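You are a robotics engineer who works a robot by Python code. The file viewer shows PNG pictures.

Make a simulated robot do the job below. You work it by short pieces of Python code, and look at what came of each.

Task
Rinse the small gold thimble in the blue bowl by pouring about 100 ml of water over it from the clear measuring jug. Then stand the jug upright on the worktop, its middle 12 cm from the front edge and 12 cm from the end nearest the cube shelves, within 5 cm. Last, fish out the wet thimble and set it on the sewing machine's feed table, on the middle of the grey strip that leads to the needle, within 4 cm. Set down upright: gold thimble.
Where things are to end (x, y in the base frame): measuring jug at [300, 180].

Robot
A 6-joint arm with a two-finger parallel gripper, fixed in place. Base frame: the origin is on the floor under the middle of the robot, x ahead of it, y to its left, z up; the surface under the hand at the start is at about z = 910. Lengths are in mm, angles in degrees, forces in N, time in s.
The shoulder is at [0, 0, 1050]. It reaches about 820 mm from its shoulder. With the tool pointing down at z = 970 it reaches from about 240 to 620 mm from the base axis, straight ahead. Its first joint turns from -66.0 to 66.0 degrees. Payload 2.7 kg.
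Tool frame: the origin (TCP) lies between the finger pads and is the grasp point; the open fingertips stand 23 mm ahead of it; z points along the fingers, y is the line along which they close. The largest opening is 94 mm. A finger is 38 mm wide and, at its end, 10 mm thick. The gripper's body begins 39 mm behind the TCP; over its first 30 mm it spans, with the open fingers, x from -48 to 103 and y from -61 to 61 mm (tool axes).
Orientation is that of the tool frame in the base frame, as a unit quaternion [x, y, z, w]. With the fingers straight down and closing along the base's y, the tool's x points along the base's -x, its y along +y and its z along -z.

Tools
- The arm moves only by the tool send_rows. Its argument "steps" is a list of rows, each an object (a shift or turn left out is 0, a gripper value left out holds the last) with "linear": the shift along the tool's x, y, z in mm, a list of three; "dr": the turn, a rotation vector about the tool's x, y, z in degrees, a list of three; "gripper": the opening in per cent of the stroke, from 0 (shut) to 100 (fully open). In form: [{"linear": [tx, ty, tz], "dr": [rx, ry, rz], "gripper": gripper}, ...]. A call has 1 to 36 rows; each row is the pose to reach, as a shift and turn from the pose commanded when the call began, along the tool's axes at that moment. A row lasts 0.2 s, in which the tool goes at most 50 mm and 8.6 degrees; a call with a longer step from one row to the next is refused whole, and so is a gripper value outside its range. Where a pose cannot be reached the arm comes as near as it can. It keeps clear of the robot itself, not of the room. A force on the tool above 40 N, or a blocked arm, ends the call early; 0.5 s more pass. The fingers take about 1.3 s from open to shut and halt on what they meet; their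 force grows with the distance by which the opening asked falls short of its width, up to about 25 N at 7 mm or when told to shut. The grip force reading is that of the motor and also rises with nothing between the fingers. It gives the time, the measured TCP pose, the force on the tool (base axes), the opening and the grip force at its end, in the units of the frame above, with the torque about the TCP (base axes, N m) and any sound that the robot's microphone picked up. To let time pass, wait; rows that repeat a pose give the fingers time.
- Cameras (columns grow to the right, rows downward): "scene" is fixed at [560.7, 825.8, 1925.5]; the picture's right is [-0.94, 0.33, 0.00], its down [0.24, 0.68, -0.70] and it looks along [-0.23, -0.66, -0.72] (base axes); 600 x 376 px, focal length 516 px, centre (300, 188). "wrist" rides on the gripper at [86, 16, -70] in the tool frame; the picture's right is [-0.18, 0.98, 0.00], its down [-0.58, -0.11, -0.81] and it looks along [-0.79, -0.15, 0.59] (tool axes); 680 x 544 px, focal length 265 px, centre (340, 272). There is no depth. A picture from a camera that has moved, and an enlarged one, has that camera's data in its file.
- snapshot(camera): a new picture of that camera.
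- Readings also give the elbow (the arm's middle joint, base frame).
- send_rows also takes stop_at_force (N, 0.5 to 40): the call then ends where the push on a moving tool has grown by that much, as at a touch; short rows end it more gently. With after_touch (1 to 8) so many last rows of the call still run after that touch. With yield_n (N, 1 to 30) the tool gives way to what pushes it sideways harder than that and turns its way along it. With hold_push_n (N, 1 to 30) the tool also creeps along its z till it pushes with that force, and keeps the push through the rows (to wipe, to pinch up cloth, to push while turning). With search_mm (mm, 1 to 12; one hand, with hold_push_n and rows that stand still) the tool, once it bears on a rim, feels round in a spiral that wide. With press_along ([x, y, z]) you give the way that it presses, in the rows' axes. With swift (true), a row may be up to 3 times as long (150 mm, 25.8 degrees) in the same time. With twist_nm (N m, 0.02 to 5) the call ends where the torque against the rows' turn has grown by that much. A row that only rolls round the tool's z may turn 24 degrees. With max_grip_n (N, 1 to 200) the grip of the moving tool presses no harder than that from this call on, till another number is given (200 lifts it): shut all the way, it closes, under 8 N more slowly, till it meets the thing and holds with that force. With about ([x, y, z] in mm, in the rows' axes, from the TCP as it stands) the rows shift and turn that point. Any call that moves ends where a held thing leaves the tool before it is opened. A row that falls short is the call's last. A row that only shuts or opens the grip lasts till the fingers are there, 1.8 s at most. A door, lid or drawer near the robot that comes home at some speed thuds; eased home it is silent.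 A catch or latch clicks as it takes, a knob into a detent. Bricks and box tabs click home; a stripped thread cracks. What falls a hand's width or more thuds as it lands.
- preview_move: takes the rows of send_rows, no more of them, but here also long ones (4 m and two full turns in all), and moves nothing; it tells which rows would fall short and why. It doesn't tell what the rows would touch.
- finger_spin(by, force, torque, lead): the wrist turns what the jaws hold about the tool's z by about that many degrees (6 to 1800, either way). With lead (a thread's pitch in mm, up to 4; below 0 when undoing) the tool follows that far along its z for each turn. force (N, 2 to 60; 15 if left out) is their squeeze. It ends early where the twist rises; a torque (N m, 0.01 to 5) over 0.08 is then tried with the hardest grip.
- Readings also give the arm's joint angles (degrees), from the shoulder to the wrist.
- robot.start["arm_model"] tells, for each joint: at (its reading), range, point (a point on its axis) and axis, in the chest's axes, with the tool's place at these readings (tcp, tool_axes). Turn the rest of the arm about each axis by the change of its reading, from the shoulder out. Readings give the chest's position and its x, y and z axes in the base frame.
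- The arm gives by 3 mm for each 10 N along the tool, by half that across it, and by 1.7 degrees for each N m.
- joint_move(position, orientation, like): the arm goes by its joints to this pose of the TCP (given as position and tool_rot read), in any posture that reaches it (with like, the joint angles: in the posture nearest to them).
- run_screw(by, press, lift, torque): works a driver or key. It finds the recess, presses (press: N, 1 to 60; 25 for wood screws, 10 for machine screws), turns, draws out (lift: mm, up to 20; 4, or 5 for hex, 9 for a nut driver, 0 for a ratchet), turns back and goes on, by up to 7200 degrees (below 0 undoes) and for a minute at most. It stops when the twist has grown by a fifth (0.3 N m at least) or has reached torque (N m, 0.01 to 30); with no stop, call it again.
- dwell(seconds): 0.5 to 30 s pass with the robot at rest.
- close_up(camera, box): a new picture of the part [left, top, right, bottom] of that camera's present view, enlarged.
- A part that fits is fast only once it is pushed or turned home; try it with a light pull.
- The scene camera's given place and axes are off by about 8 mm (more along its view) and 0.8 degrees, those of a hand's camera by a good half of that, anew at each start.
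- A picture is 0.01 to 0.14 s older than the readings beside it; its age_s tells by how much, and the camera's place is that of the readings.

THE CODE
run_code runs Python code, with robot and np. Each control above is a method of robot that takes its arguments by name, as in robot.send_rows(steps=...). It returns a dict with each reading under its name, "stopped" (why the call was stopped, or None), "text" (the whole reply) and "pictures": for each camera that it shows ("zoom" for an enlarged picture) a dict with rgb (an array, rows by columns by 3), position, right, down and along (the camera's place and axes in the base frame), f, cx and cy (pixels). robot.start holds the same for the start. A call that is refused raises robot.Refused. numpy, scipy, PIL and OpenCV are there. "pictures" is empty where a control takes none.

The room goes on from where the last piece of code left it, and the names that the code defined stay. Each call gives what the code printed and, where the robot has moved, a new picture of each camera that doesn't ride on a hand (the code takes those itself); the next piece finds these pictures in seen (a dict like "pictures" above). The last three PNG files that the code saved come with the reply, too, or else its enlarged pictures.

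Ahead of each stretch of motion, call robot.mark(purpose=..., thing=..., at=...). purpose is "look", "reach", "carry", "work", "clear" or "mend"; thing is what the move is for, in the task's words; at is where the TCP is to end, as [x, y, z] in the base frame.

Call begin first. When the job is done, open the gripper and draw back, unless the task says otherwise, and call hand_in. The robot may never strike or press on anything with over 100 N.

Request:
begin()

```text
The code runs in /workdir/runs/start0.
time: 0.0
position: [368.8, -207.4, 1213.3]
tool_rot: [0.001, 1.0, 0.0, 0.0]
force: [-0.5, 1.1, 0.1]
ft_torque: [-0.02, -0.02, -0.02]
grip_width: 93.8
grasp_force: 0.1
joint angles: [22.6, 13.3, 0.0, 76.4, 0.0, 90.3, -22.6]
elbow: [92.5, -39.7, 1353.3]
chest position: [0.1, -0.5, 1050.0]
chest axes: [[1.0, 0.0, 0.0], [0.0, 1.0, 0.0], [0.0, 0.0, 1.0]]
at 0 s; pictures: scene
```

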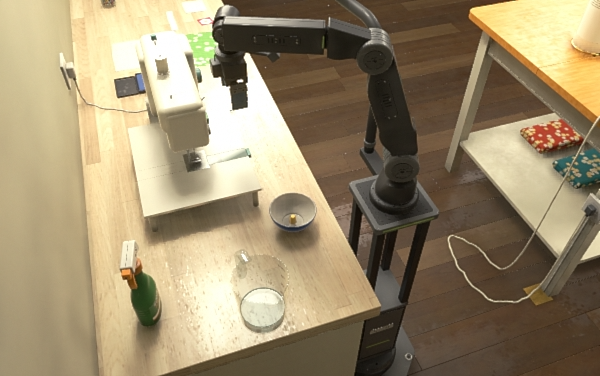

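```python
from PIL import Image
print({k:v for k,v in robot.start.items() if k not in('pictures',)})
def save(p,name):
    Image.fromarray(p['rgb']).save(name)
z1=robot.close_up(camera='scene',box=[210,230,330,345]); save(z1['pictures']['zoom'],'z1.png')
z2=robot.close_up(camera='scene',box=[250,175,335,250]); save(z2['pictures']['zoom'],'z2.png')
w0=robot.snapshot(camera='wrist'); save(w0['pictures']['wrist'],'w0.png')
for k,v in w0['pictures']['wrist'].items():
    if k!='rgb': print(k,v)
for k,v in z1['pictures']['zoom'].items():
    print(k,v if k!='rgb' else v.shape)
```

```text
{'stopped': None, 'text': 'time: 0.0\nposition: [368.8, -207.4, 1213.3]\ntool_rot: [0.001, 1.0, 0.0, 0.0]\nforce: [-0.5, 1.1, 0.1]\nft_torque: [-0.02, -0.02, -0.02]\ngrip_width: 93.8\ngrasp_force: 0.1\njoint angles: [22.6, 13.3, 0.0, 76.4, 0.0, 90.3, -22.6]\nelbow: [92.5, -39.7, 1353.3]\nchest position: [0.1, -0.5, 1050.0]\nchest axes: [[1.0, 0.0, 0.0], [0.0, 1.0, 0.0], [0.0, 0.0, 1.0]]', 'time': 0.0, 'position': [368.8, -207.4, 1213.3], 'tool_rot': [0.001, 1.0, 0.0, 0.0], 'force': [-0.5, 1.1, 0.1], 'ft_torque': [-0.02, -0.02, -0.02], 'grip_width': 93.8, 'grasp_force': 0.1, 'joint angles': [22.6, 13.3, 0.0, 76.4, 0.0, 90.3, -22.6], 'elbow': [92.5, -39.7, 1353.3], 'chest position': [0.1, -0.5, 1050.0], 'chest axes': [[1.0, 0.0, 0.0], [0.0, 1.0, 0.0], [0.0, 0.0, 1.0]], 'arm_model': {'at': [22.61, 13.28, 0.0, 76.4, -0.01, 90.33, -22.63], 'range': [[-64.0, 64.0], [-84.0, 118.0], [0.0, 0.0], [2.0, 147.0], [-164.0, 164.0], [-115.0, 115.0], [-172.0, 172.0]], 'point': [[0.0, 0.0, -117.0], [0.0, 0.0, 0.0], [20.4, -8.5, 93.4], [93.2, -38.8, 305.0], [187.6, -78.1, 333.8], [369.8, -206.6, 335.0], [369.8, -206.6, 270.0]], 'axis': [[0.0, 0.0, -1.0], [0.3844, 0.9232, 0.0], [0.0, 0.0, 0.0], [0.3844, 0.9232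, 0.0], [0.9232, -0.3844, 0.0057], [0.3844, 0.9232, -0.0001], [-0.0001, -0.0001, -1.0]], 'slides': [False, False, False, False, False, False, False], 'tcp': [369.8, -206.6, 163.0], 'tool_axes': [[-1.0, -0.0004, 0.0001], [-0.0004, 1.0, -0.0001], [-0.0001, -0.0001, -1.0]]}}
position [ 284.4 -190.7 1281.9]
right [0.1837 0.983  0.0019]
down [ 0.5817 -0.1103  0.8058]
along [ 0.7924 -0.1468 -0.5921]
f 264.7
cx 340.0
cy 272.0
age_s 0.038
position [ 560.7  825.8 1925.5]
right [-0.9433  0.332   0.    ]
down [ 0.2381  0.6765 -0.6969]
along [-0.2314 -0.6574 -0.7171]
f 1688.8
cx 398.1
cy -137.3
age_s 0.085
rgb (376, 600, 3)
at 0 s; pictures: z1.png, z2.png, w0.png
```

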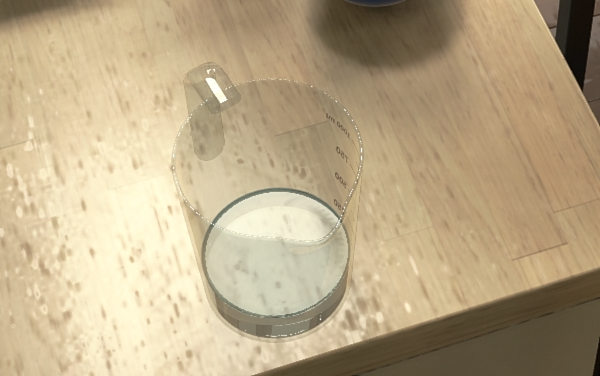

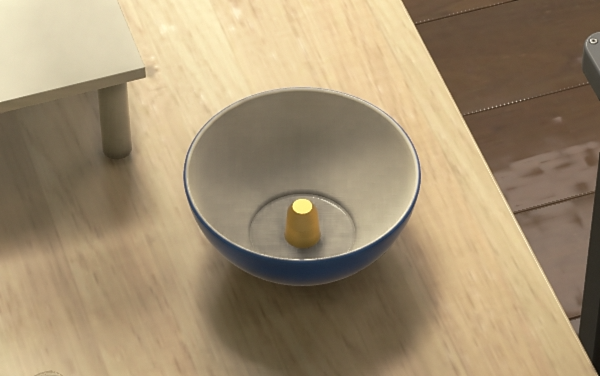

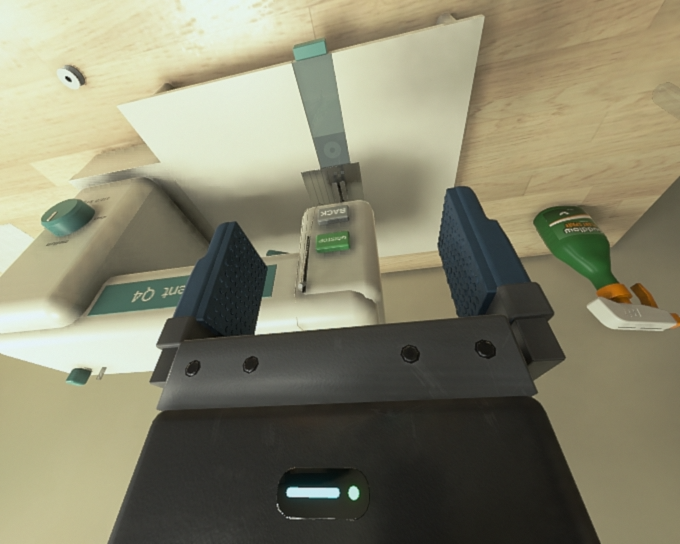

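```python
from scipy.spatial.transform import Rotation as Rot
import cv2
np.set_printoptions(precision=2,suppress=True)
S=robot.snapshot(camera='scene')['pictures']['scene']
def ray(p,u,v):
    d=np.array(p['along'])+np.array(p['right'])*(u-p['cx'])/p['f']+np.array(p['down'])*(v-p['cy'])/p['f']
    return np.array(p['position'],float),d/np.linalg.norm(d)
def atz(p,u,v,z):
    o,d=ray(p,u,v); return o+d*(z-o[2])/d[2]
def proj(p,P):
    q=np.array(P,float)-np.array(p['position'])
    zz=q@np.array(p['along'])
    return np.stack([p['cx']+p['f']*(q@np.array(p['right']))/zz,p['cy']+p['f']*(q@np.array(p['down']))/zz],-1)
def up(p,name,k=2):
    im=Image.fromarray(p['rgb']); im.resize((im.width*k,im.height*k),Image.LANCZOS).save(name)
print('corner',atz(S,381,307,910), atz(S,244,50,910),atz(S,150,373,910))
Z1=z1['pictures']['zoom'];Z2=z2['pictures']['zoom'];W0=w0['pictures']['wrist']
print('jug',atz(Z1,278,280,910),'thimble',atz(Z2,303,237,915))
J1=robot.close_up(camera='scene',box=[222,240,302,335])['pictures']['zoom']; up(J1,'j1.png')
J2=robot.close_up(camera='scene',box=[215,243,295,303])['pictures']['zoom']; up(J2,'j2.png')
M1=robot.close_up(camera='scene',box=[160,120,280,200])['pictures']['zoom']; up(M1,'m1.png')
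```

```text
corner [185.27 305.74 910.  ] [ 192.03 -846.26  910.  ] [694.98 288.48 910.  ]
jug [440.25 239.03 910.  ] thimble [291.97   9.08 915.  ]
at 0 s; pictures: j1.png, j2.png, m1.png
```

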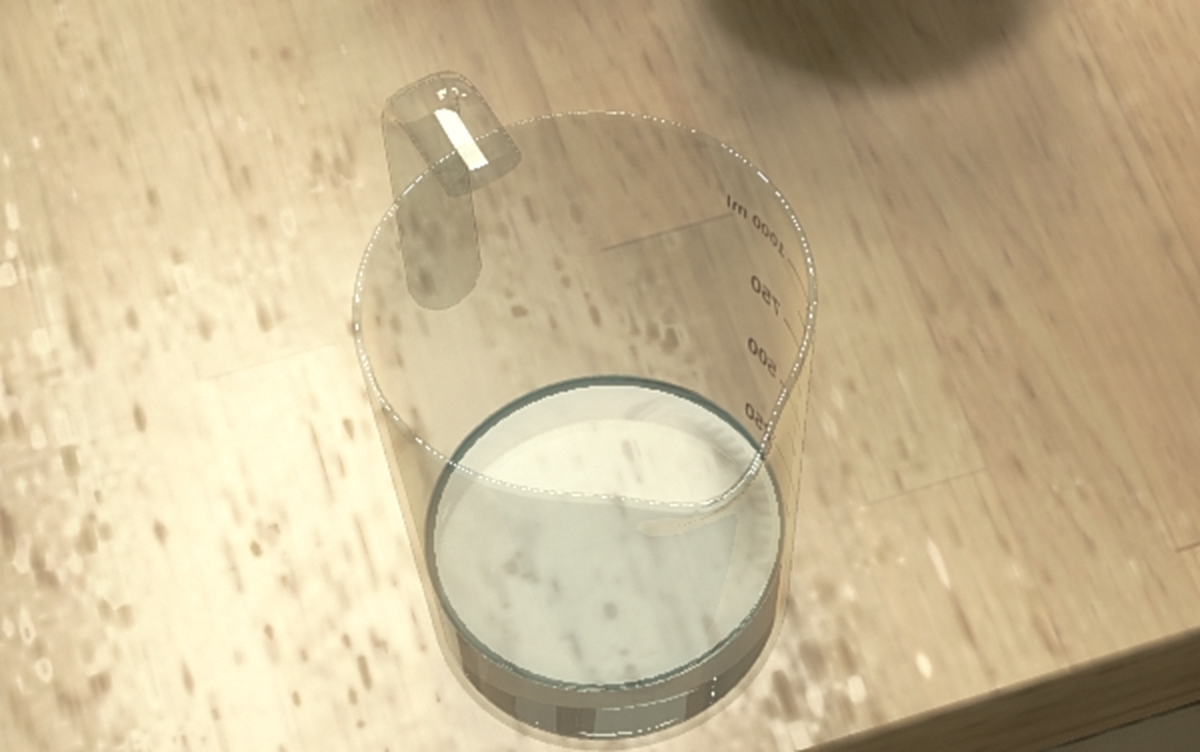

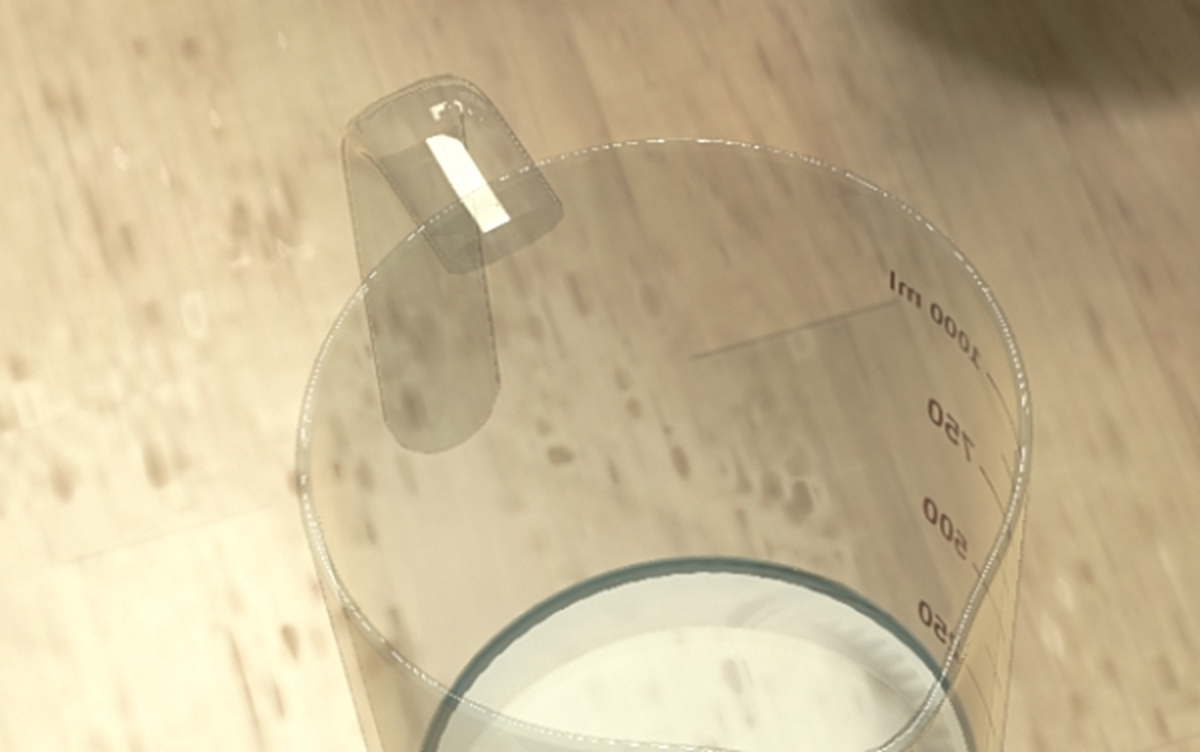

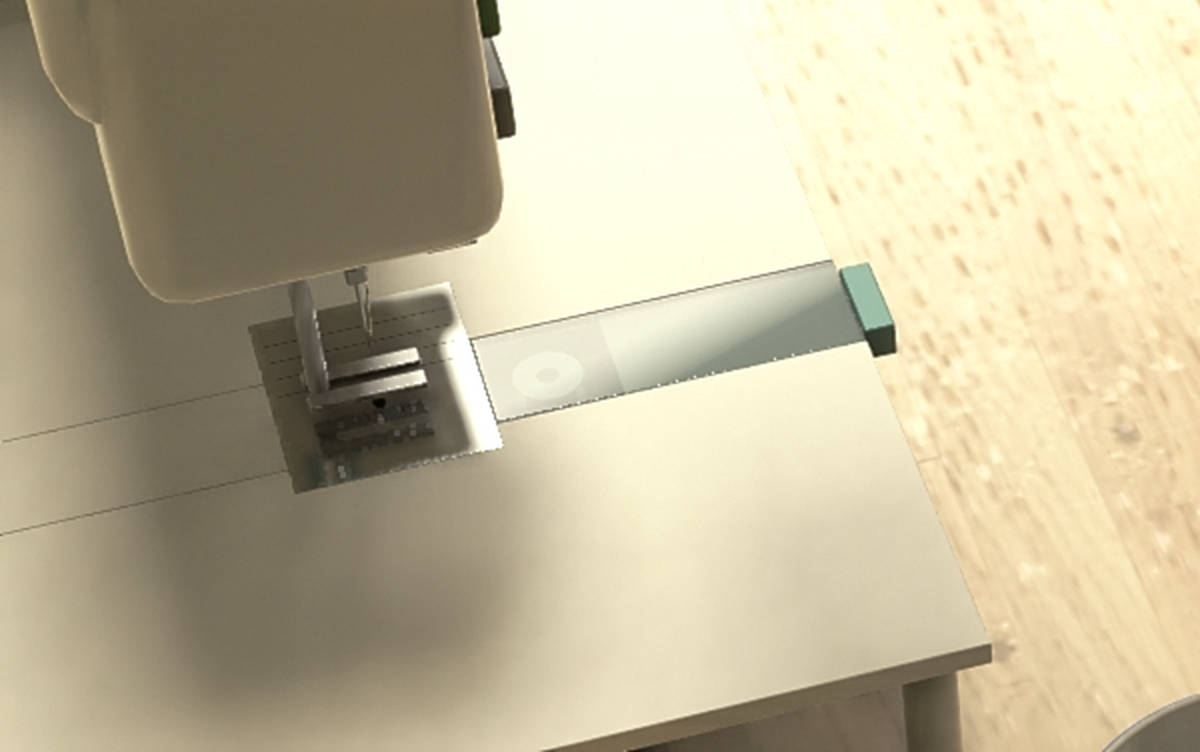

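```python
C1=robot.close_up(camera='scene',box=[330,275,430,338])['pictures']['zoom']; up(C1,'c1.png')
G1=robot.close_up(camera='scene',box=[190,55,290,118])['pictures']['zoom']; up(G1,'g1.png')
J3=robot.close_up(camera='scene',box=[215,278,315,341])['pictures']['zoom']; up(J3,'j3.png')
```

```text
at 0 s; pictures: c1.png, g1.png, j3.png
```

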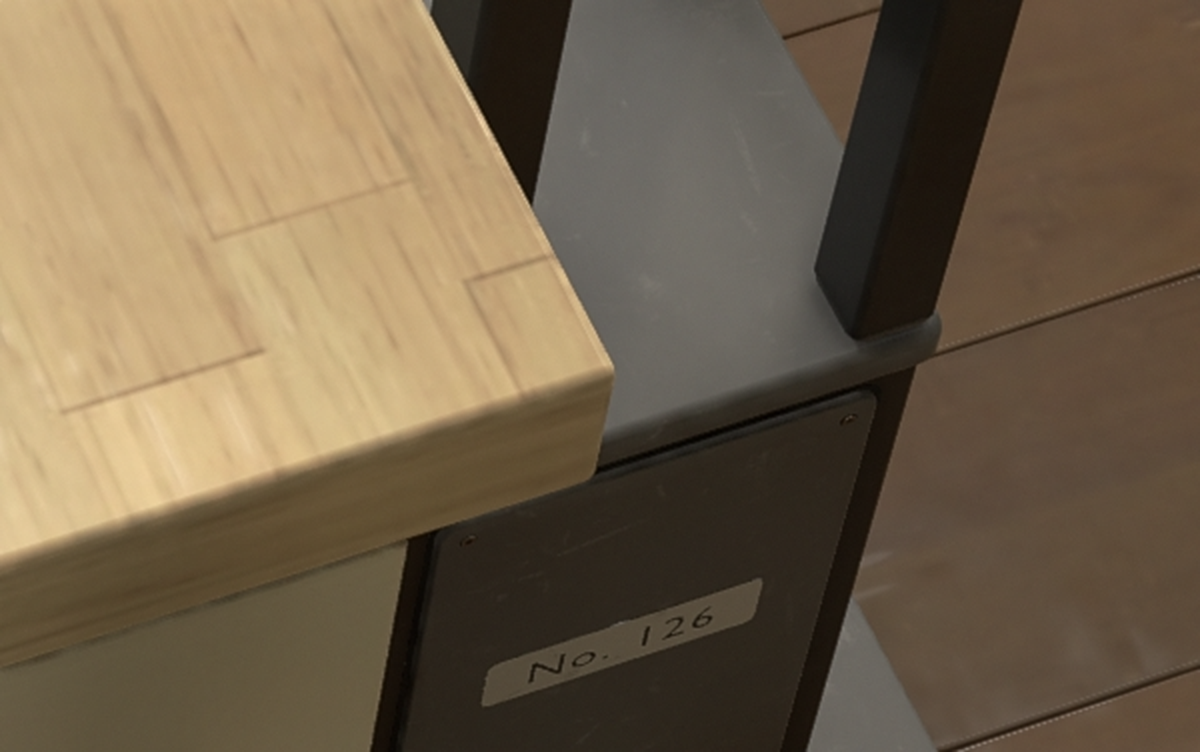

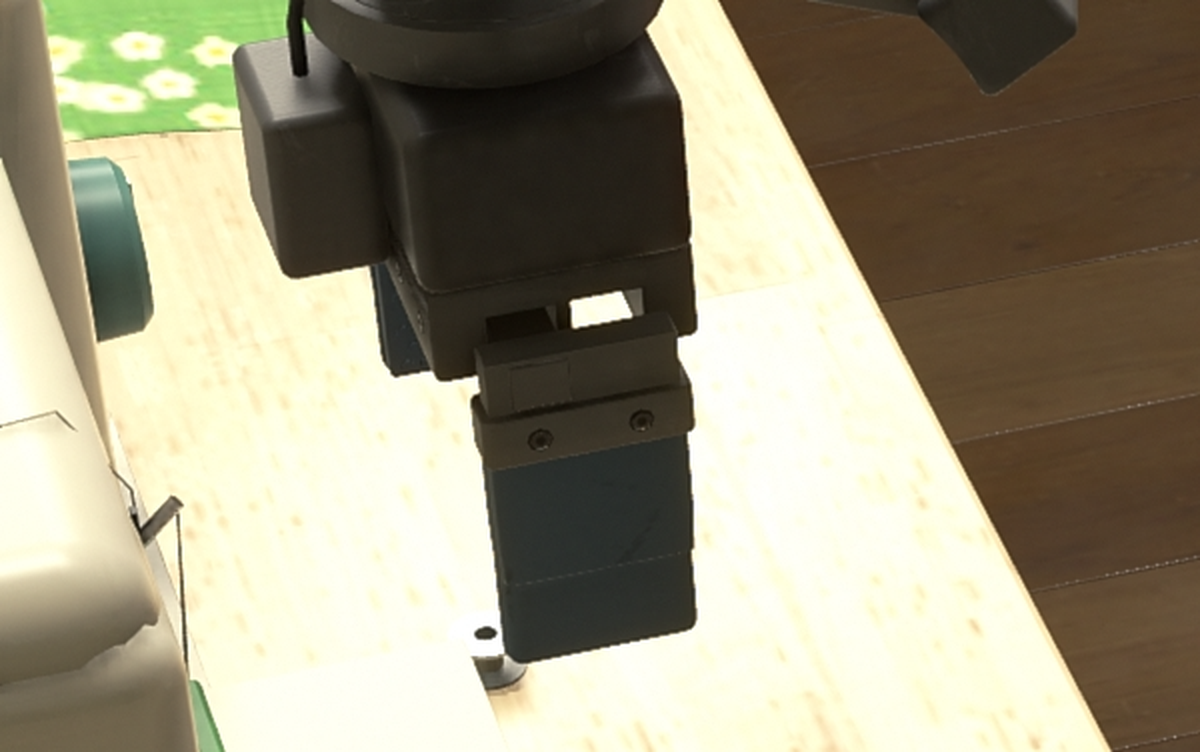

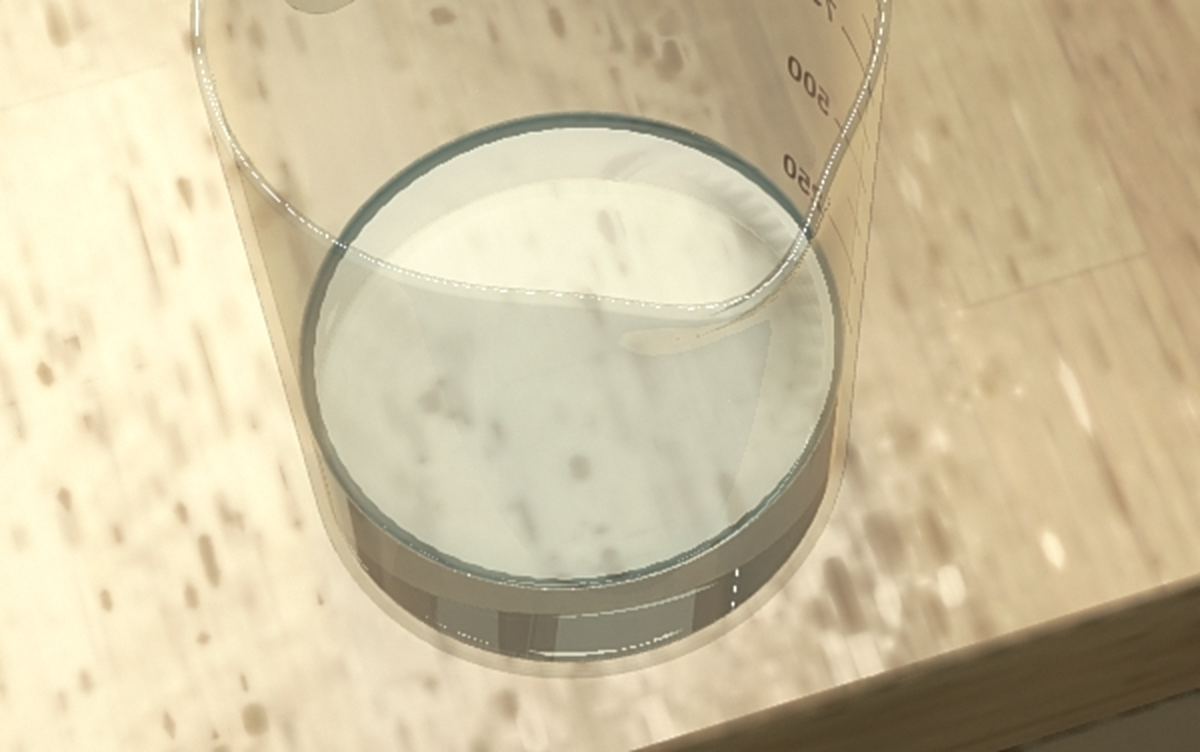

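```python
from scipy.optimize import least_squares
def ortho(p):
    A=np.array([p['right'],p['down'],p['along']],float); U,_,Vt=np.linalg.svd(A); return U@Vt
def corr(p,c):
    q=dict(p); A=Rot.from_rotvec(np.radians(c[3:6])).apply(ortho(p))
    q['position']=np.array(p['position'])+c[:3]; q['right'],q['down'],q['along']=A; return q
front=[(C1,420,0),(C1,612,362),(G1,718,0),(G1,1110,750)]
end=[(C1,0,562),(C1,600,373),(J3,635,750),(J3,1200,575)]
for p,u,v in front+end: print(atz(p,u/2,v/2,910))
tips=[((387.8,-150.4,1190.3),(513,664)),((349.8,-150.4,1190.3),(697,628)),((387.8,-254.4,1190.3),(392,377))]
for P,uv in tips: print(proj(G1,P)*2,uv)
def tri(obs):
    A=np.zeros((3,3));b=np.zeros(3);L=[]
    for p,u,v in obs:
        o,d=ray(p,u,v);M=np.eye(3)-np.outer(d,d);A+=M;b+=M@o;L.append((o,M))
    X=np.linalg.solve(A,b); return X,np.array([np.linalg.norm(M@(X-o)) for o,M in L])
shared=[[(M1,991/2,644/2),(W0,484,15)],[(G1,486/2,633/2),(W0,67,77)],[(M1,547/2,375/2),(W0,332,150)],[(M1,832/2,261/2),(W0,292,62)],[(M1,866/2,342/2),(W0,329,53)],[(M1,503/2,447/2),(W0,359,162)],[(M1,449/2,283/2),(W0,301,172)]]
for s in shared: print(tri(s))
E1=robot.close_up(camera='scene',box=[130,313,230,376])['pictures']['zoom']; up(E1,'e1.png')
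B1=robot.close_up(camera='scene',box=[340,165,445,231])['pictures']['zoom']; up(B1,'b1.png')
W0z=robot.close_up(camera='wrist',box=[250,0,510,208])['pictures']['zoom']; up(W0z,'w0z.png')
```

```text
[183.61 215.22 910.  ]
[183.37 301.83 910.  ]
[ 180.7  -805.73  910.  ]
[ 181.86 -414.82  910.  ]
[307.49 302.57 910.  ]
[186.53 303.22 910.  ]
[448.09 300.22 910.  ]
[340.87 301.32 910.  ]
[495.11 622.68] (513, 664)
[682.53 583.83] (697, 628)
[372.4  334.72] (392, 377)
(array([352.4 , -78.6 , 975.25]), array([5.34, 5.34]))
(array([ 332.06, -506.96,  925.92]), array([6.73, 6.73]))
(array([ 442.19, -226.84,  977.17]), array([6.4, 6.4]))
(array([ 352.41, -246.58,  976.44]), array([6.25, 6.25]))
(array([ 352.38, -211.45,  973.98]), array([6.66, 6.66]))
(array([ 461.06, -197.29,  980.97]), array([6.34, 6.34]))
(array([ 460.39, -269.87,  982.59]), array([6.22, 6.22]))
at 0 s; pictures: e1.png, b1.png, w0z.png
```

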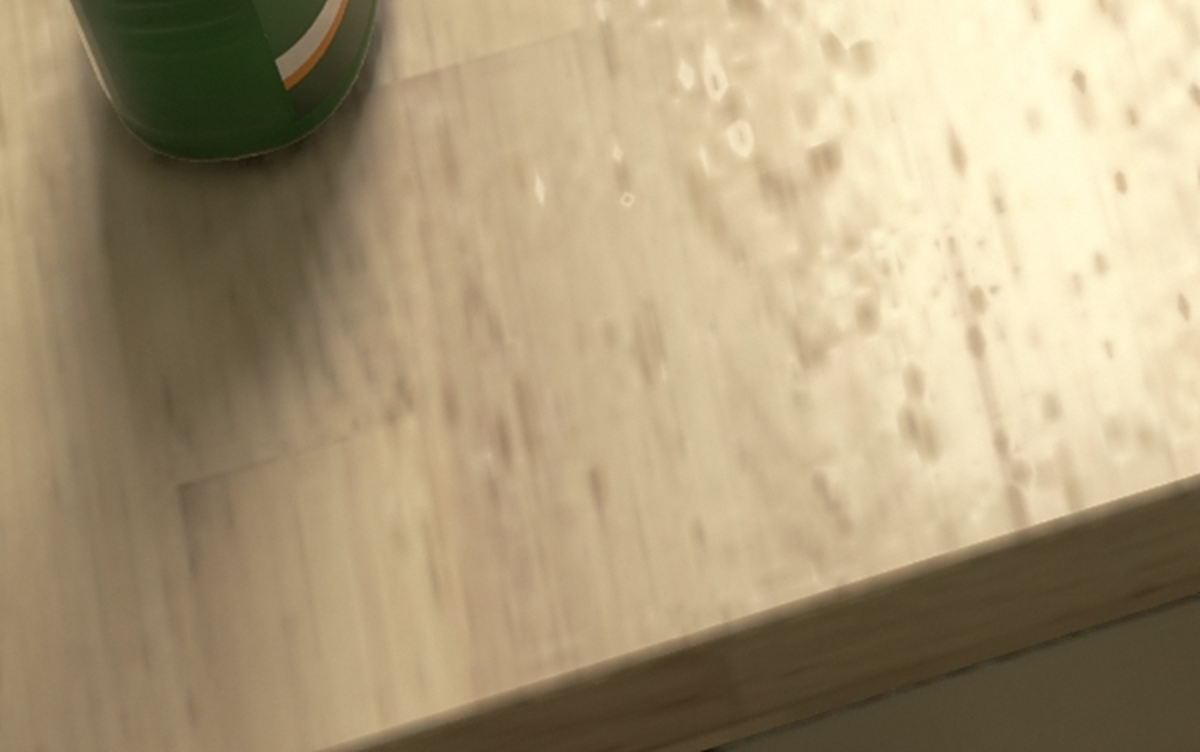

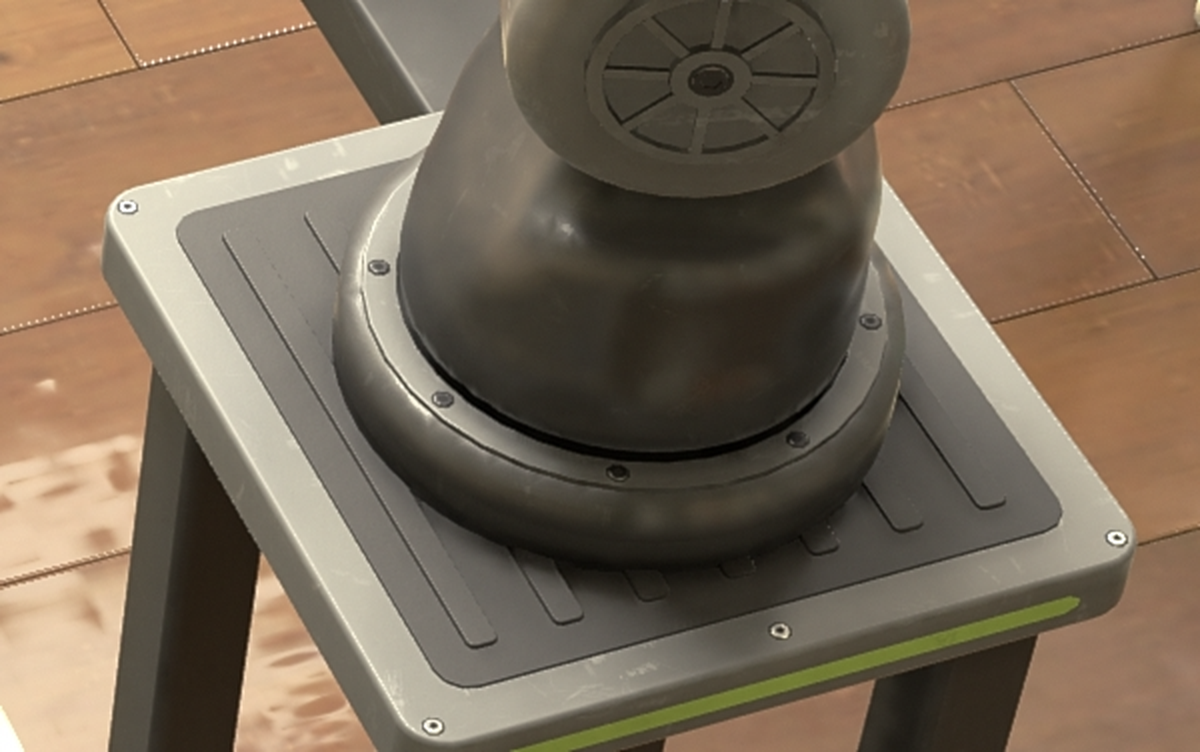

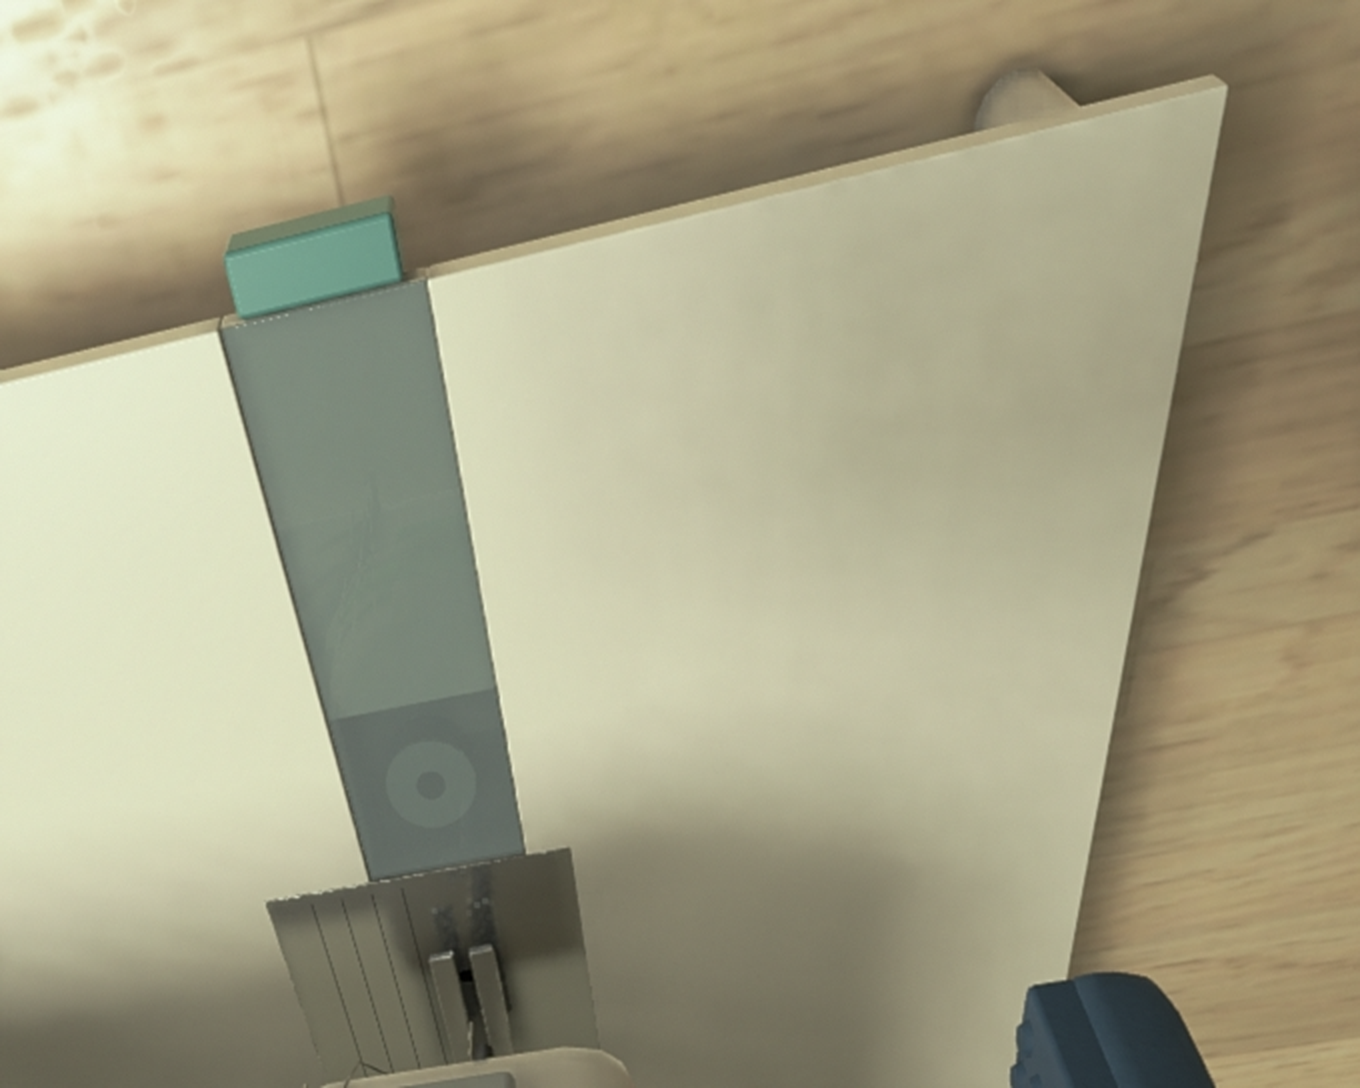

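```python
def corrw(p,c):
    # correction in camera's own axes
    q=dict(p); A=ortho(p)
    q['position']=np.array(p['position'])+c[:3]@A
    q['right'],q['down'],q['along']=Rot.from_rotvec(np.radians(c[3:6])@A).apply(A); return q
def rayres(p,u,v,P):
    o,d=ray(p,u,v); r=np.array(P)-o; r=r-d*(r@d); return np.array([r@np.array(p['right']),r@np.cross(d,np.array(p['right']))])
end=[(C1,0,562),(C1,600,373),(J3,635,750),(J3,1200,575),(E1,318,750)]
shared=[[(M1,991,644),(W0z,1228,87)],[(M1,832,261),(W0z,220,330)],[(M1,866,342),(W0z,428,279)],[(M1,503,447),(W0z,571,848)],[(M1,449,283),(W0z,266,902)],[(M1,496,422),(W0z,526,855)],[(M1,469,339),(W0z,370,882)]]
def res(x):
    cs,cw=x[:6],x[6:12]; zt,xe,ye,a,b,zp,zf=x[12:19]
    r=list(cs[:3]/6)+list(cs[3:]/0.55)+list(cw[:3]/3)+list(cw[3:]/0.35)+[(zt-910)/4,(xe-180)/3,(ye-300)/3]
    for p,u,v in front: r.append((atz(corr(p,cs),u/2,v/2,zt-1)[0]-xe)/0.7)
    for p,u,v in end: r.append((atz(corr(p,cs),u/2,v/2,zt-1)[1]-ye+1)/0.8)
    for P,uv in tips: r+=list(rayres(corr(G1,cs),uv[0]/2,uv[1]/2,P)/1.8)
    for P,uv in [((a,-b,zp),(127,206)),((a,b,zp),(432,725)),((0,b,zp),(779,631)),((-a,b,zp),(1116,538))]:
        r+=list(rayres(corr(B1,cs),uv[0]/2,uv[1]/2,P)/0.7)
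    for (p,u,v),(q,s,t) in shared:
        A=atz(corr(p,cs),u/2,v/2,zf);B=atz(corrw(q,cw),s/2,t/2,zf); r+=list((A-B)[:2]/0.7)
    return np.array(r)
x0=np.r_[np.zeros(12),910,180,300,90,90,910,975]
sol=least_squares(res,x0); print(sol.x,'\n',sol.fun)
cs,cw=sol.x[:6],sol.x[6:12]; ZT=sol.x[12]
for (p,u,v),_ in shared: print(atz(corr(p,cs),u/2,v/2,sol.x[18]))
```

```text
[  6.58   3.49   6.87  -0.13   0.56   0.21  -0.4   -3.09  -7.33   0.5
  -0.18   0.13 912.4  178.45 298.57  87.81  87.57 911.03 982.08] 
 [ 1.1   0.58  1.15 -0.23  1.01  0.38 -0.13 -1.03 -2.44  1.43 -0.5   0.37
  0.6  -0.52 -0.48  0.16 -0.53  0.07  0.18  0.75  0.25 -0.68 -0.46  0.01
 -0.   -0.36  0.24 -0.47  0.01 -0.41  0.09  0.16  0.05 -0.03  0.19 -0.22
  0.17  0.19 -0.44  0.63  0.04  0.15 -0.05  0.44 -0.01 -0.12  0.03 -0.35
 -0.14 -0.54 -0.02 -0.13]
[347.19 -79.59 982.08]
[ 347.39 -247.63  982.08]
[ 347.25 -209.76  982.08]
[ 456.79 -199.65  982.08]
[ 456.84 -274.13  982.08]
[ 456.46 -210.56  982.08]
[ 456.39 -247.96  982.08]
at 0 s; pictures: none, as the robot has not moved
```

```python
def circ_res(p,pts,c,z,r,k=2):
    return [np.linalg.norm(atz(p,u/k,v/k,z)[:2]-c)-r for u,v in pts]
rim=[(357,320),(365,265),(400,198),(440,163),(520,122),(600,111),(690,131),(762,177),(800,230),(814,290),(372,385),(415,440)]
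bot=[(332,540),(470,660),(570,678),(680,657),(780,590),(835,510)]
wat=[(302,370),(345,240),(450,142),(580,112),(700,138),(800,222),(840,340),(690,562),(560,588),(430,560),(340,480)]
def rj(x):
    c=x[:2]
    return circ_res(corr(J1,cs),rim,c,x[2],x[3])+circ_res(corr(J3,cs),bot,c,ZT,x[4])+circ_res(corr(J3,cs),wat,c,x[5],x[6])
sj=least_squares(rj,[440,235,1050,58,50,935,50]); print(sj.x,sj.fun)
jc=sj.x[:2]; zr=sj.x[2]
sp=atz(corr(J1,cs),725/2,500/2,zr); print('spout',sp,sp[:2]-jc,np.degrees(np.arctan2(*(sp[:2]-jc)[::-1])))
J2c=corr(J2,cs)
for z in (zr-5,zr-10,zr-15,zr-20):
    print(z,[ (atz(J2c,u/2,v/2,z)[:2]-jc) for u,v in [(447,270),(562,207),(350,125),(462,76),(497,228),(437,138)]])
Z2c=corr(Z2,cs)
brim=[(184,175),(215,118),(300,87),(385,117),(421,175),(395,228),(303,260),(210,228)]
th=atz(Z2c,303,236,ZT+5); print('thimble',th)
for z in (960,965,970,975):
    s=least_squares(lambda x:circ_res(Z2c,brim,x[:2],z,x[2],1),[290,10,60]); print(z,s.x,s.fun)
T1=robot.close_up(camera='scene',box=[263,188,323,238])['pictures']['zoom']; up(T1,'t1.png')
```

```text
[ 437.31  232.43 1054.65   58.77   50.19  943.25   49.46] [-0.11 -0.32  0.26 -0.17  0.51  0.58 -0.4  -0.48 -0.31 -0.26  0.36  0.34
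 -0.44 -0.34  0.02  0.16  0.06  0.54 -0.18 -1.01  0.67  0.73  0.16 -0.63
 -0.32  0.57  0.05  0.28 -0.31]
spout [ 421.65  301.35 1054.65] [-15.66  68.92] 102.79802589196412
1049.645800785858 [array([ 24.83, -46.23]), array([  3.24, -52.56]), array([ 32.71, -80.76]), array([ 12.04, -84.76]), array([ 14.7 , -51.88]), array([ 19.44, -73.33])]
1044.645800785858 [array([ 24.23, -49.87]), array([  2.53, -56.24]), array([ 32.16, -84.6 ]), array([ 11.37, -88.62]), array([ 14.05, -55.55]), array([ 18.81, -77.13])]
1039.645800785858 [array([ 23.63, -53.51]), array([  1.81, -59.91]), array([ 31.61, -88.44]), array([ 10.7 , -92.49]), array([ 13.4 , -59.23]), array([ 18.18, -80.93])]
1034.645800785858 [array([ 23.04, -57.16]), array([  1.09, -63.59]), array([ 31.06, -92.28]), array([ 10.03, -96.35]), array([ 12.75, -62.9 ]), array([ 17.56, -84.72])]
thimble [289.05   1.49 917.4 ]
960 [287.55  -4.31  58.99] [ 0.65 -0.44  0.77 -1.63  1.17  0.43 -0.88 -0.07]
965 [288.99  -0.02  58.69] [ 0.65 -0.43  0.77 -1.63  1.16  0.43 -0.88 -0.07]
970 [290.43   4.27  58.38] [ 0.64 -0.43  0.77 -1.62  1.16  0.42 -0.87 -0.07]
975 [291.87   8.55  58.08] [ 0.64 -0.43  0.76 -1.61  1.15  0.42 -0.87 -0.07]
at 0 s; pictures: t1.png
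```

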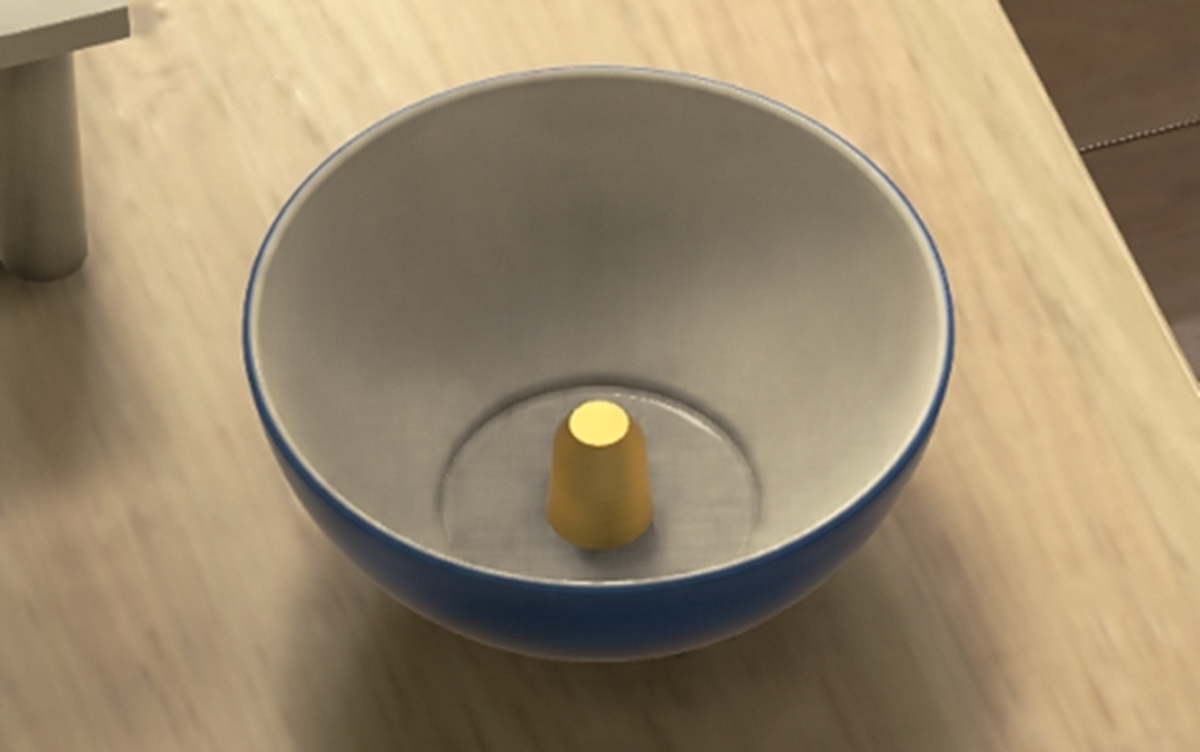

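```python
def atplane(p,u,v,P0,n):
    o,d=ray(p,u,v); return o+d*((np.array(P0)-o)@n)/(d@n)
yaw=104.
def fwd(y): return np.array([np.cos(np.radians(y)),np.sin(np.radians(y)),0])
JC=np.r_[jc,ZT]
for r in (80,85,90,95):
    P=atplane(J2c,442/2,450/2,JC-r*fwd(yaw),fwd(yaw)); print(r,P,(P-JC)@fwd(yaw+90))
UP=np.array([0,0,1.])
def toolR(yaw,pitch):
    f=fwd(yaw);a=np.radians(pitch)
    z=f*np.cos(a)-UP*np.sin(a); x=f*np.sin(a)+UP*np.cos(a)
    return Rot.from_matrix(np.stack([x,np.cross(z,x),z],1))
cmdP=np.array([369.8,-206.6,1213.0]); cmdR=Rot.from_quat([0,1,0,0])
def rows_of(poses,grips=None):
    rows=[]
    for i,(P,R) in enumerate(poses):
        r={'linear':[float(v) for v in cmdR.inv().apply(np.array(P)-cmdP)],'dr':[float(v) for v in np.degrees((cmdR.inv()*R).as_rotvec())]}
        if grips is not None and grips[i] is not None: r['gripper']=float(grips[i])
        rows.append(r)
    return rows
def steps_of(poses):
    q=[(cmdP,cmdR)]+list(poses)
    return (max(np.linalg.norm(q[i+1][0]-q[i][0]) for i in range(len(poses))),max(np.degrees((q[i][1].inv()*q[i+1][1]).magnitude()) for i in range(len(poses))))
LOG=[]
def go(poses,grips=None,**kw):
    global cmdP,cmdR,last
    last=robot.send_rows(steps=rows_of(poses,grips),**kw); LOG.append(last)
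    if last['stopped']:
        cmdP=np.array(last['position']);cmdR=Rot.from_quat(last['tool_rot'])
    else: cmdP,cmdR=np.array(poses[-1][0]),poses[-1][1]
    print(last['text']); print('stopped',last['stopped'],'err',np.array(last['position'])-cmdP,np.degrees((Rot.from_quat(last['tool_rot'])*cmdR.inv()).as_rotvec()))
    return last
def ease(t): return t*t*(3-2*t)
def mj(t): return t**3*(10-15*t+6*t*t)
def slerp(A,B,s): return A*Rot.from_rotvec((A.inv()*B).as_rotvec()*s)
def bez(pts,s):
    pts=[np.array(p,float) for p in pts]
    while len(pts)>1: pts=[a*(1-s)+b*s for a,b in zip(pts[:-1],pts[1:])]
    return pts[0]
def path(pts,R1,n,e=ease,P0=None,R0=None):
    P0=cmdP if P0 is None else P0; R0=cmdR if R0 is None else R0
    return [(bez([P0]+list(pts),e(i/n)),slerp(R0,R1,e(i/n))) for i in range(1,n+1)]
AM=robot.start['arm_model']
def fk(q):
    R=Rot.identity();t=np.zeros(3);pts=[]
    for i in range(7):
        p=np.array(AM['point'][i]); pts.append(R.apply(p)+t+[0,0,1050])
        if i==2: continue
        Ri=Rot.from_rotvec(np.array(AM['axis'][i])*np.radians(q[i]-AM['at'][i]))
        t=t+R.apply(p-Ri.apply(p)); R=R*Ri
    return R.apply(AM['tcp'])+t+[0,0,1050],R*Rot.from_matrix(np.array(AM['tool_axes']).T),pts
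def ik(P,R,q0):
    def f(q):
        p,r,_=fk(q); return np.r_[p-P,200*(r*R.inv()).as_rotvec(),q[2]]
    return least_squares(f,q0).x
def joints(poses,q0,every=3):
    q=np.array(q0,float)
    for i,(P,R) in enumerate(poses):
        q=ik(P,R,q)
        if i%every==0 or i==len(poses)-1: print(i,P.round(0),q.round(0),'wrist',fk(q)[2][5].round(0))
    return q
Rg=toolR(yaw,45); Pg=JC-92*fwd(yaw); Pg[2]=1012
Ppre=Pg-65*Rg.apply([0,0,1]); print(Pg,Ppre)
pp=path([(375,-90,1205),Ppre-80*Rg.apply([0,0,1])],Ppre and Rg if False else Rg,18) if False else path([(375,-90,1205),Ppre-80*Rg.apply([0,0,1]),Ppre],Rg,18)
print(steps_of(pp)); q=joints(pp,AM['at'])
print(robot.preview_move(steps=rows_of(pp))['text'])
M2=robot.close_up(camera='scene',box=[120,25,260,165])['pictures']['zoom']; up(M2,'m2.png')
W0y=robot.close_up(camera='wrist',box=[240,170,440,330])['pictures']['zoom']; up(W0y,'w0y.png')
```

```text
80 [461.95 156.13 955.99] -5.450136534707327
85 [461.11 150.77 948.21] -3.3387138371501006
90 [460.27 145.41 940.43] -1.2272911395930133
95 [459.43 140.04 932.66] 0.8841315579641049
[ 459.56  143.17 1012.  ] [ 470.68   98.57 1057.96]
(np.float64(34.17229149699841), np.float64(7.183442175693327))
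0 [ 370. -203. 1213.] [ 22.  13.  -0.  76.   0.  91. -22.] wrist [ 371. -204. 1385.]
3 [ 376. -162. 1206.] [18. 14.  0. 77.  3. 95. -8.] wrist [ 390. -174. 1377.]
6 [ 402.  -87. 1181.] [10. 18.  0. 75. 10. 99. 15.] wrist [ 432. -124. 1347.]
9 [ 440.   -4. 1138.] [ 3. 26.  0. 72. 23. 98. 39.] wrist [ 481.  -73. 1291.]
12 [ 467.   60. 1093.] [-0. 32. -0. 72. 34. 91. 57.] wrist [ 506.  -37. 1229.]
15 [ 472.   93. 1064.] [-2. 34.  0. 76. 42. 85. 65.] wrist [ 503.  -22. 1188.]
17 [ 471.   99. 1058.] [-2. 34.  0. 77. 44. 83. 67.] wrist [ 500.  -19. 1180.]
every row is in reach
at 0 s; pictures: scene, m2.png, w0y.png
```

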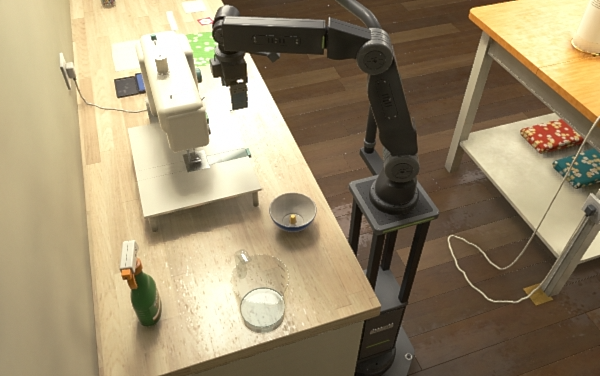

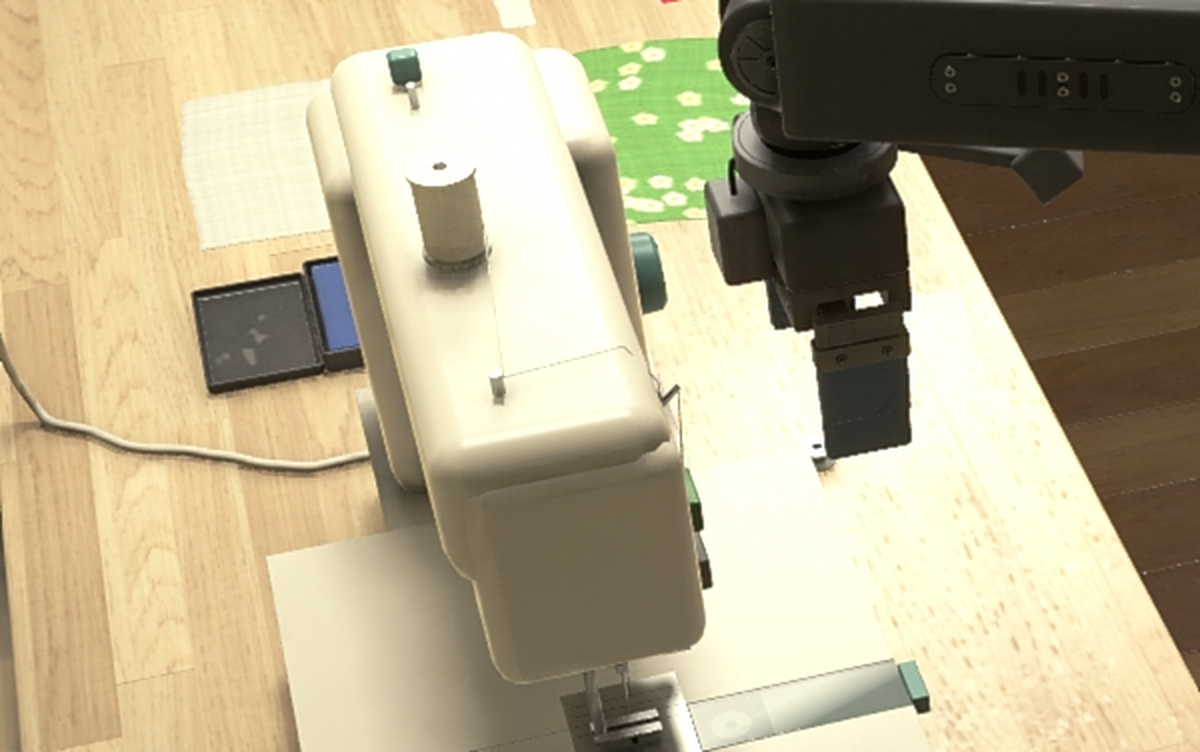

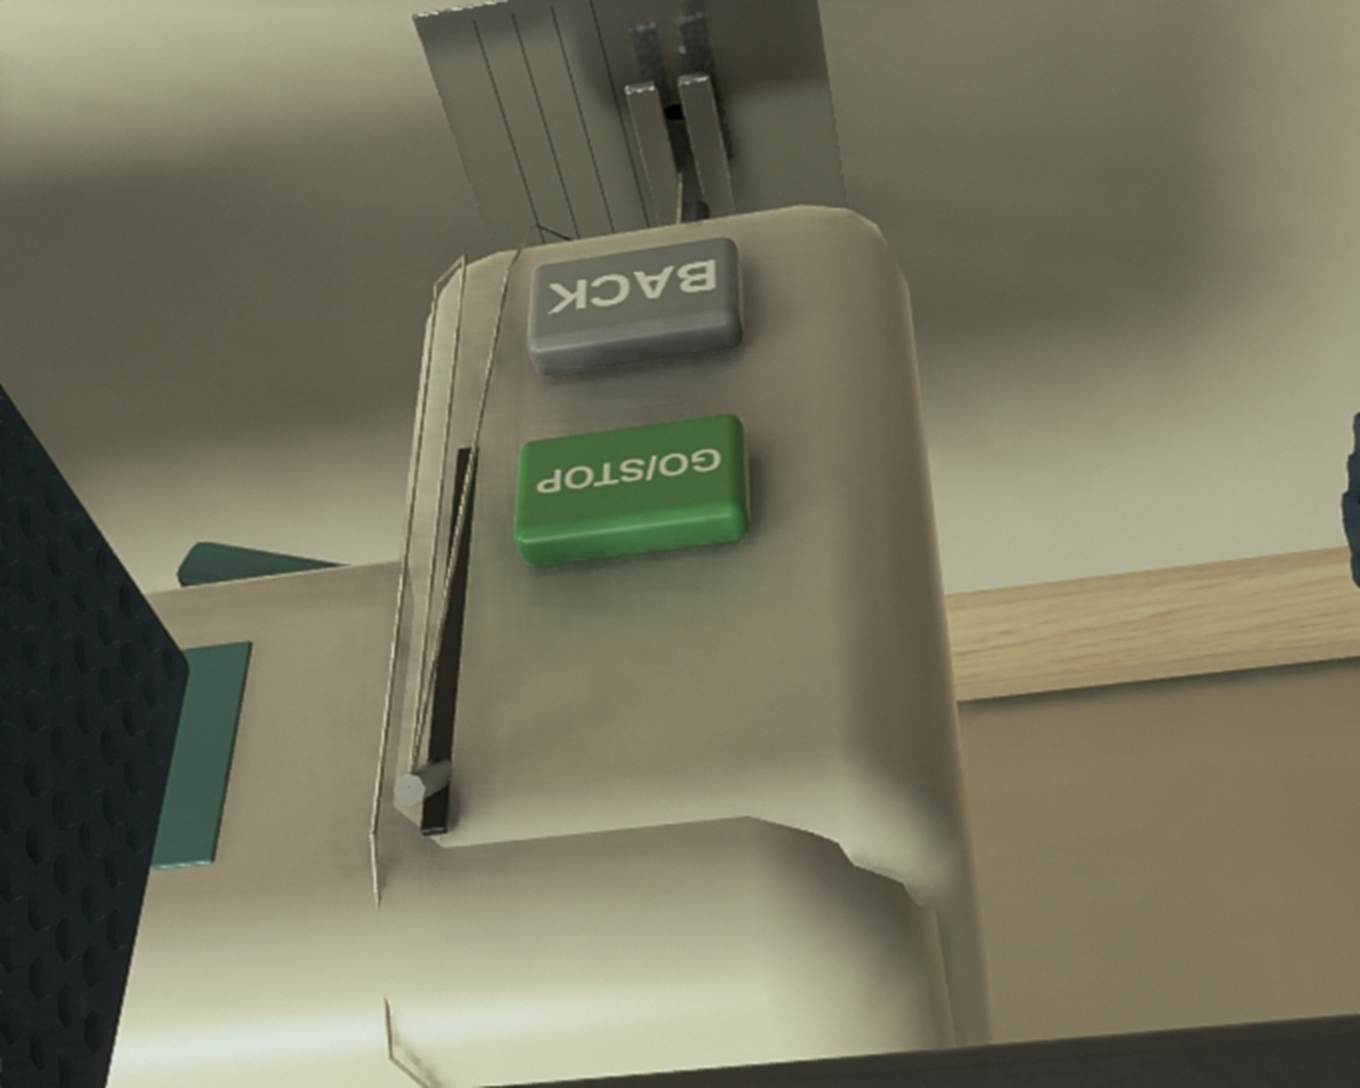

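```python
print('takeup',tri([(corr(G1,cs),178/2,503/2),(corrw(W0y,cw),410/2,788/2)]))
print('back btn',tri([(corr(M1,cs),511/2,88/2),(corrw(W0y,cw),740/2,313/2)]))
print('go btn',tri([(corr(M2,cs),700/2,502/2),(corrw(W0y,cw),747/2,506/2)]))
print('top',tri([(corr(G1,cs),60/2,413/2),(corrw(W0y,cw),392/2,1058/2)]))
robot.mark(purpose='reach',thing='clear measuring jug',at=[float(v) for v in Pg])
g=[100-35*ease(min(1,(i+1)/10)) for i in range(len(pp))]
go(pp,g)
W1=robot.snapshot(camera='wrist')['pictures']['wrist']; up(W1,'w1.png')
G2=robot.close_up(camera='scene',box=[180,205,310,287])['pictures']['zoom']; up(G2,'g2.png')
```

```text
takeup (array([ 436.2 , -250.71, 1171.08]), array([0.05, 0.05]))
back btn (array([ 438.09, -211.97, 1098.47]), array([0.15, 0.15]))
go btn (array([ 438.71, -212.06, 1133.17]), array([0.34, 0.34]))
top (array([ 456.62, -257.23, 1193.8 ]), array([0.12, 0.12]))
time: 4.0
position: [471.7, 100.2, 1058.3]
tool_rot: [0.569, 0.728, 0.233, -0.303]
force: [-0.1, 0.6, -0.4]
ft_torque: [-0.02, 0.0, -0.04]
grip_width: 61.3
grasp_force: 0.0
joint angles: [-1.9, 34.2, 0.0, 76.7, 43.9, 83.7, 67.0]
elbow: [203.5, 7.7, 1302.4]
joints allow a turn about the tool's z of: [100.0, -230.0]
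chest position: [0.1, -0.5, 1050.0]
chest axes: [[1.0, 0.0, 0.0], [0.0, 1.0, 0.0], [0.0, 0.0, 1.0]]
stopped None err [1.02 1.63 0.34] [-0.13  0.3   0.11]
at 4 s; pictures: scene, w1.png, g2.png
```

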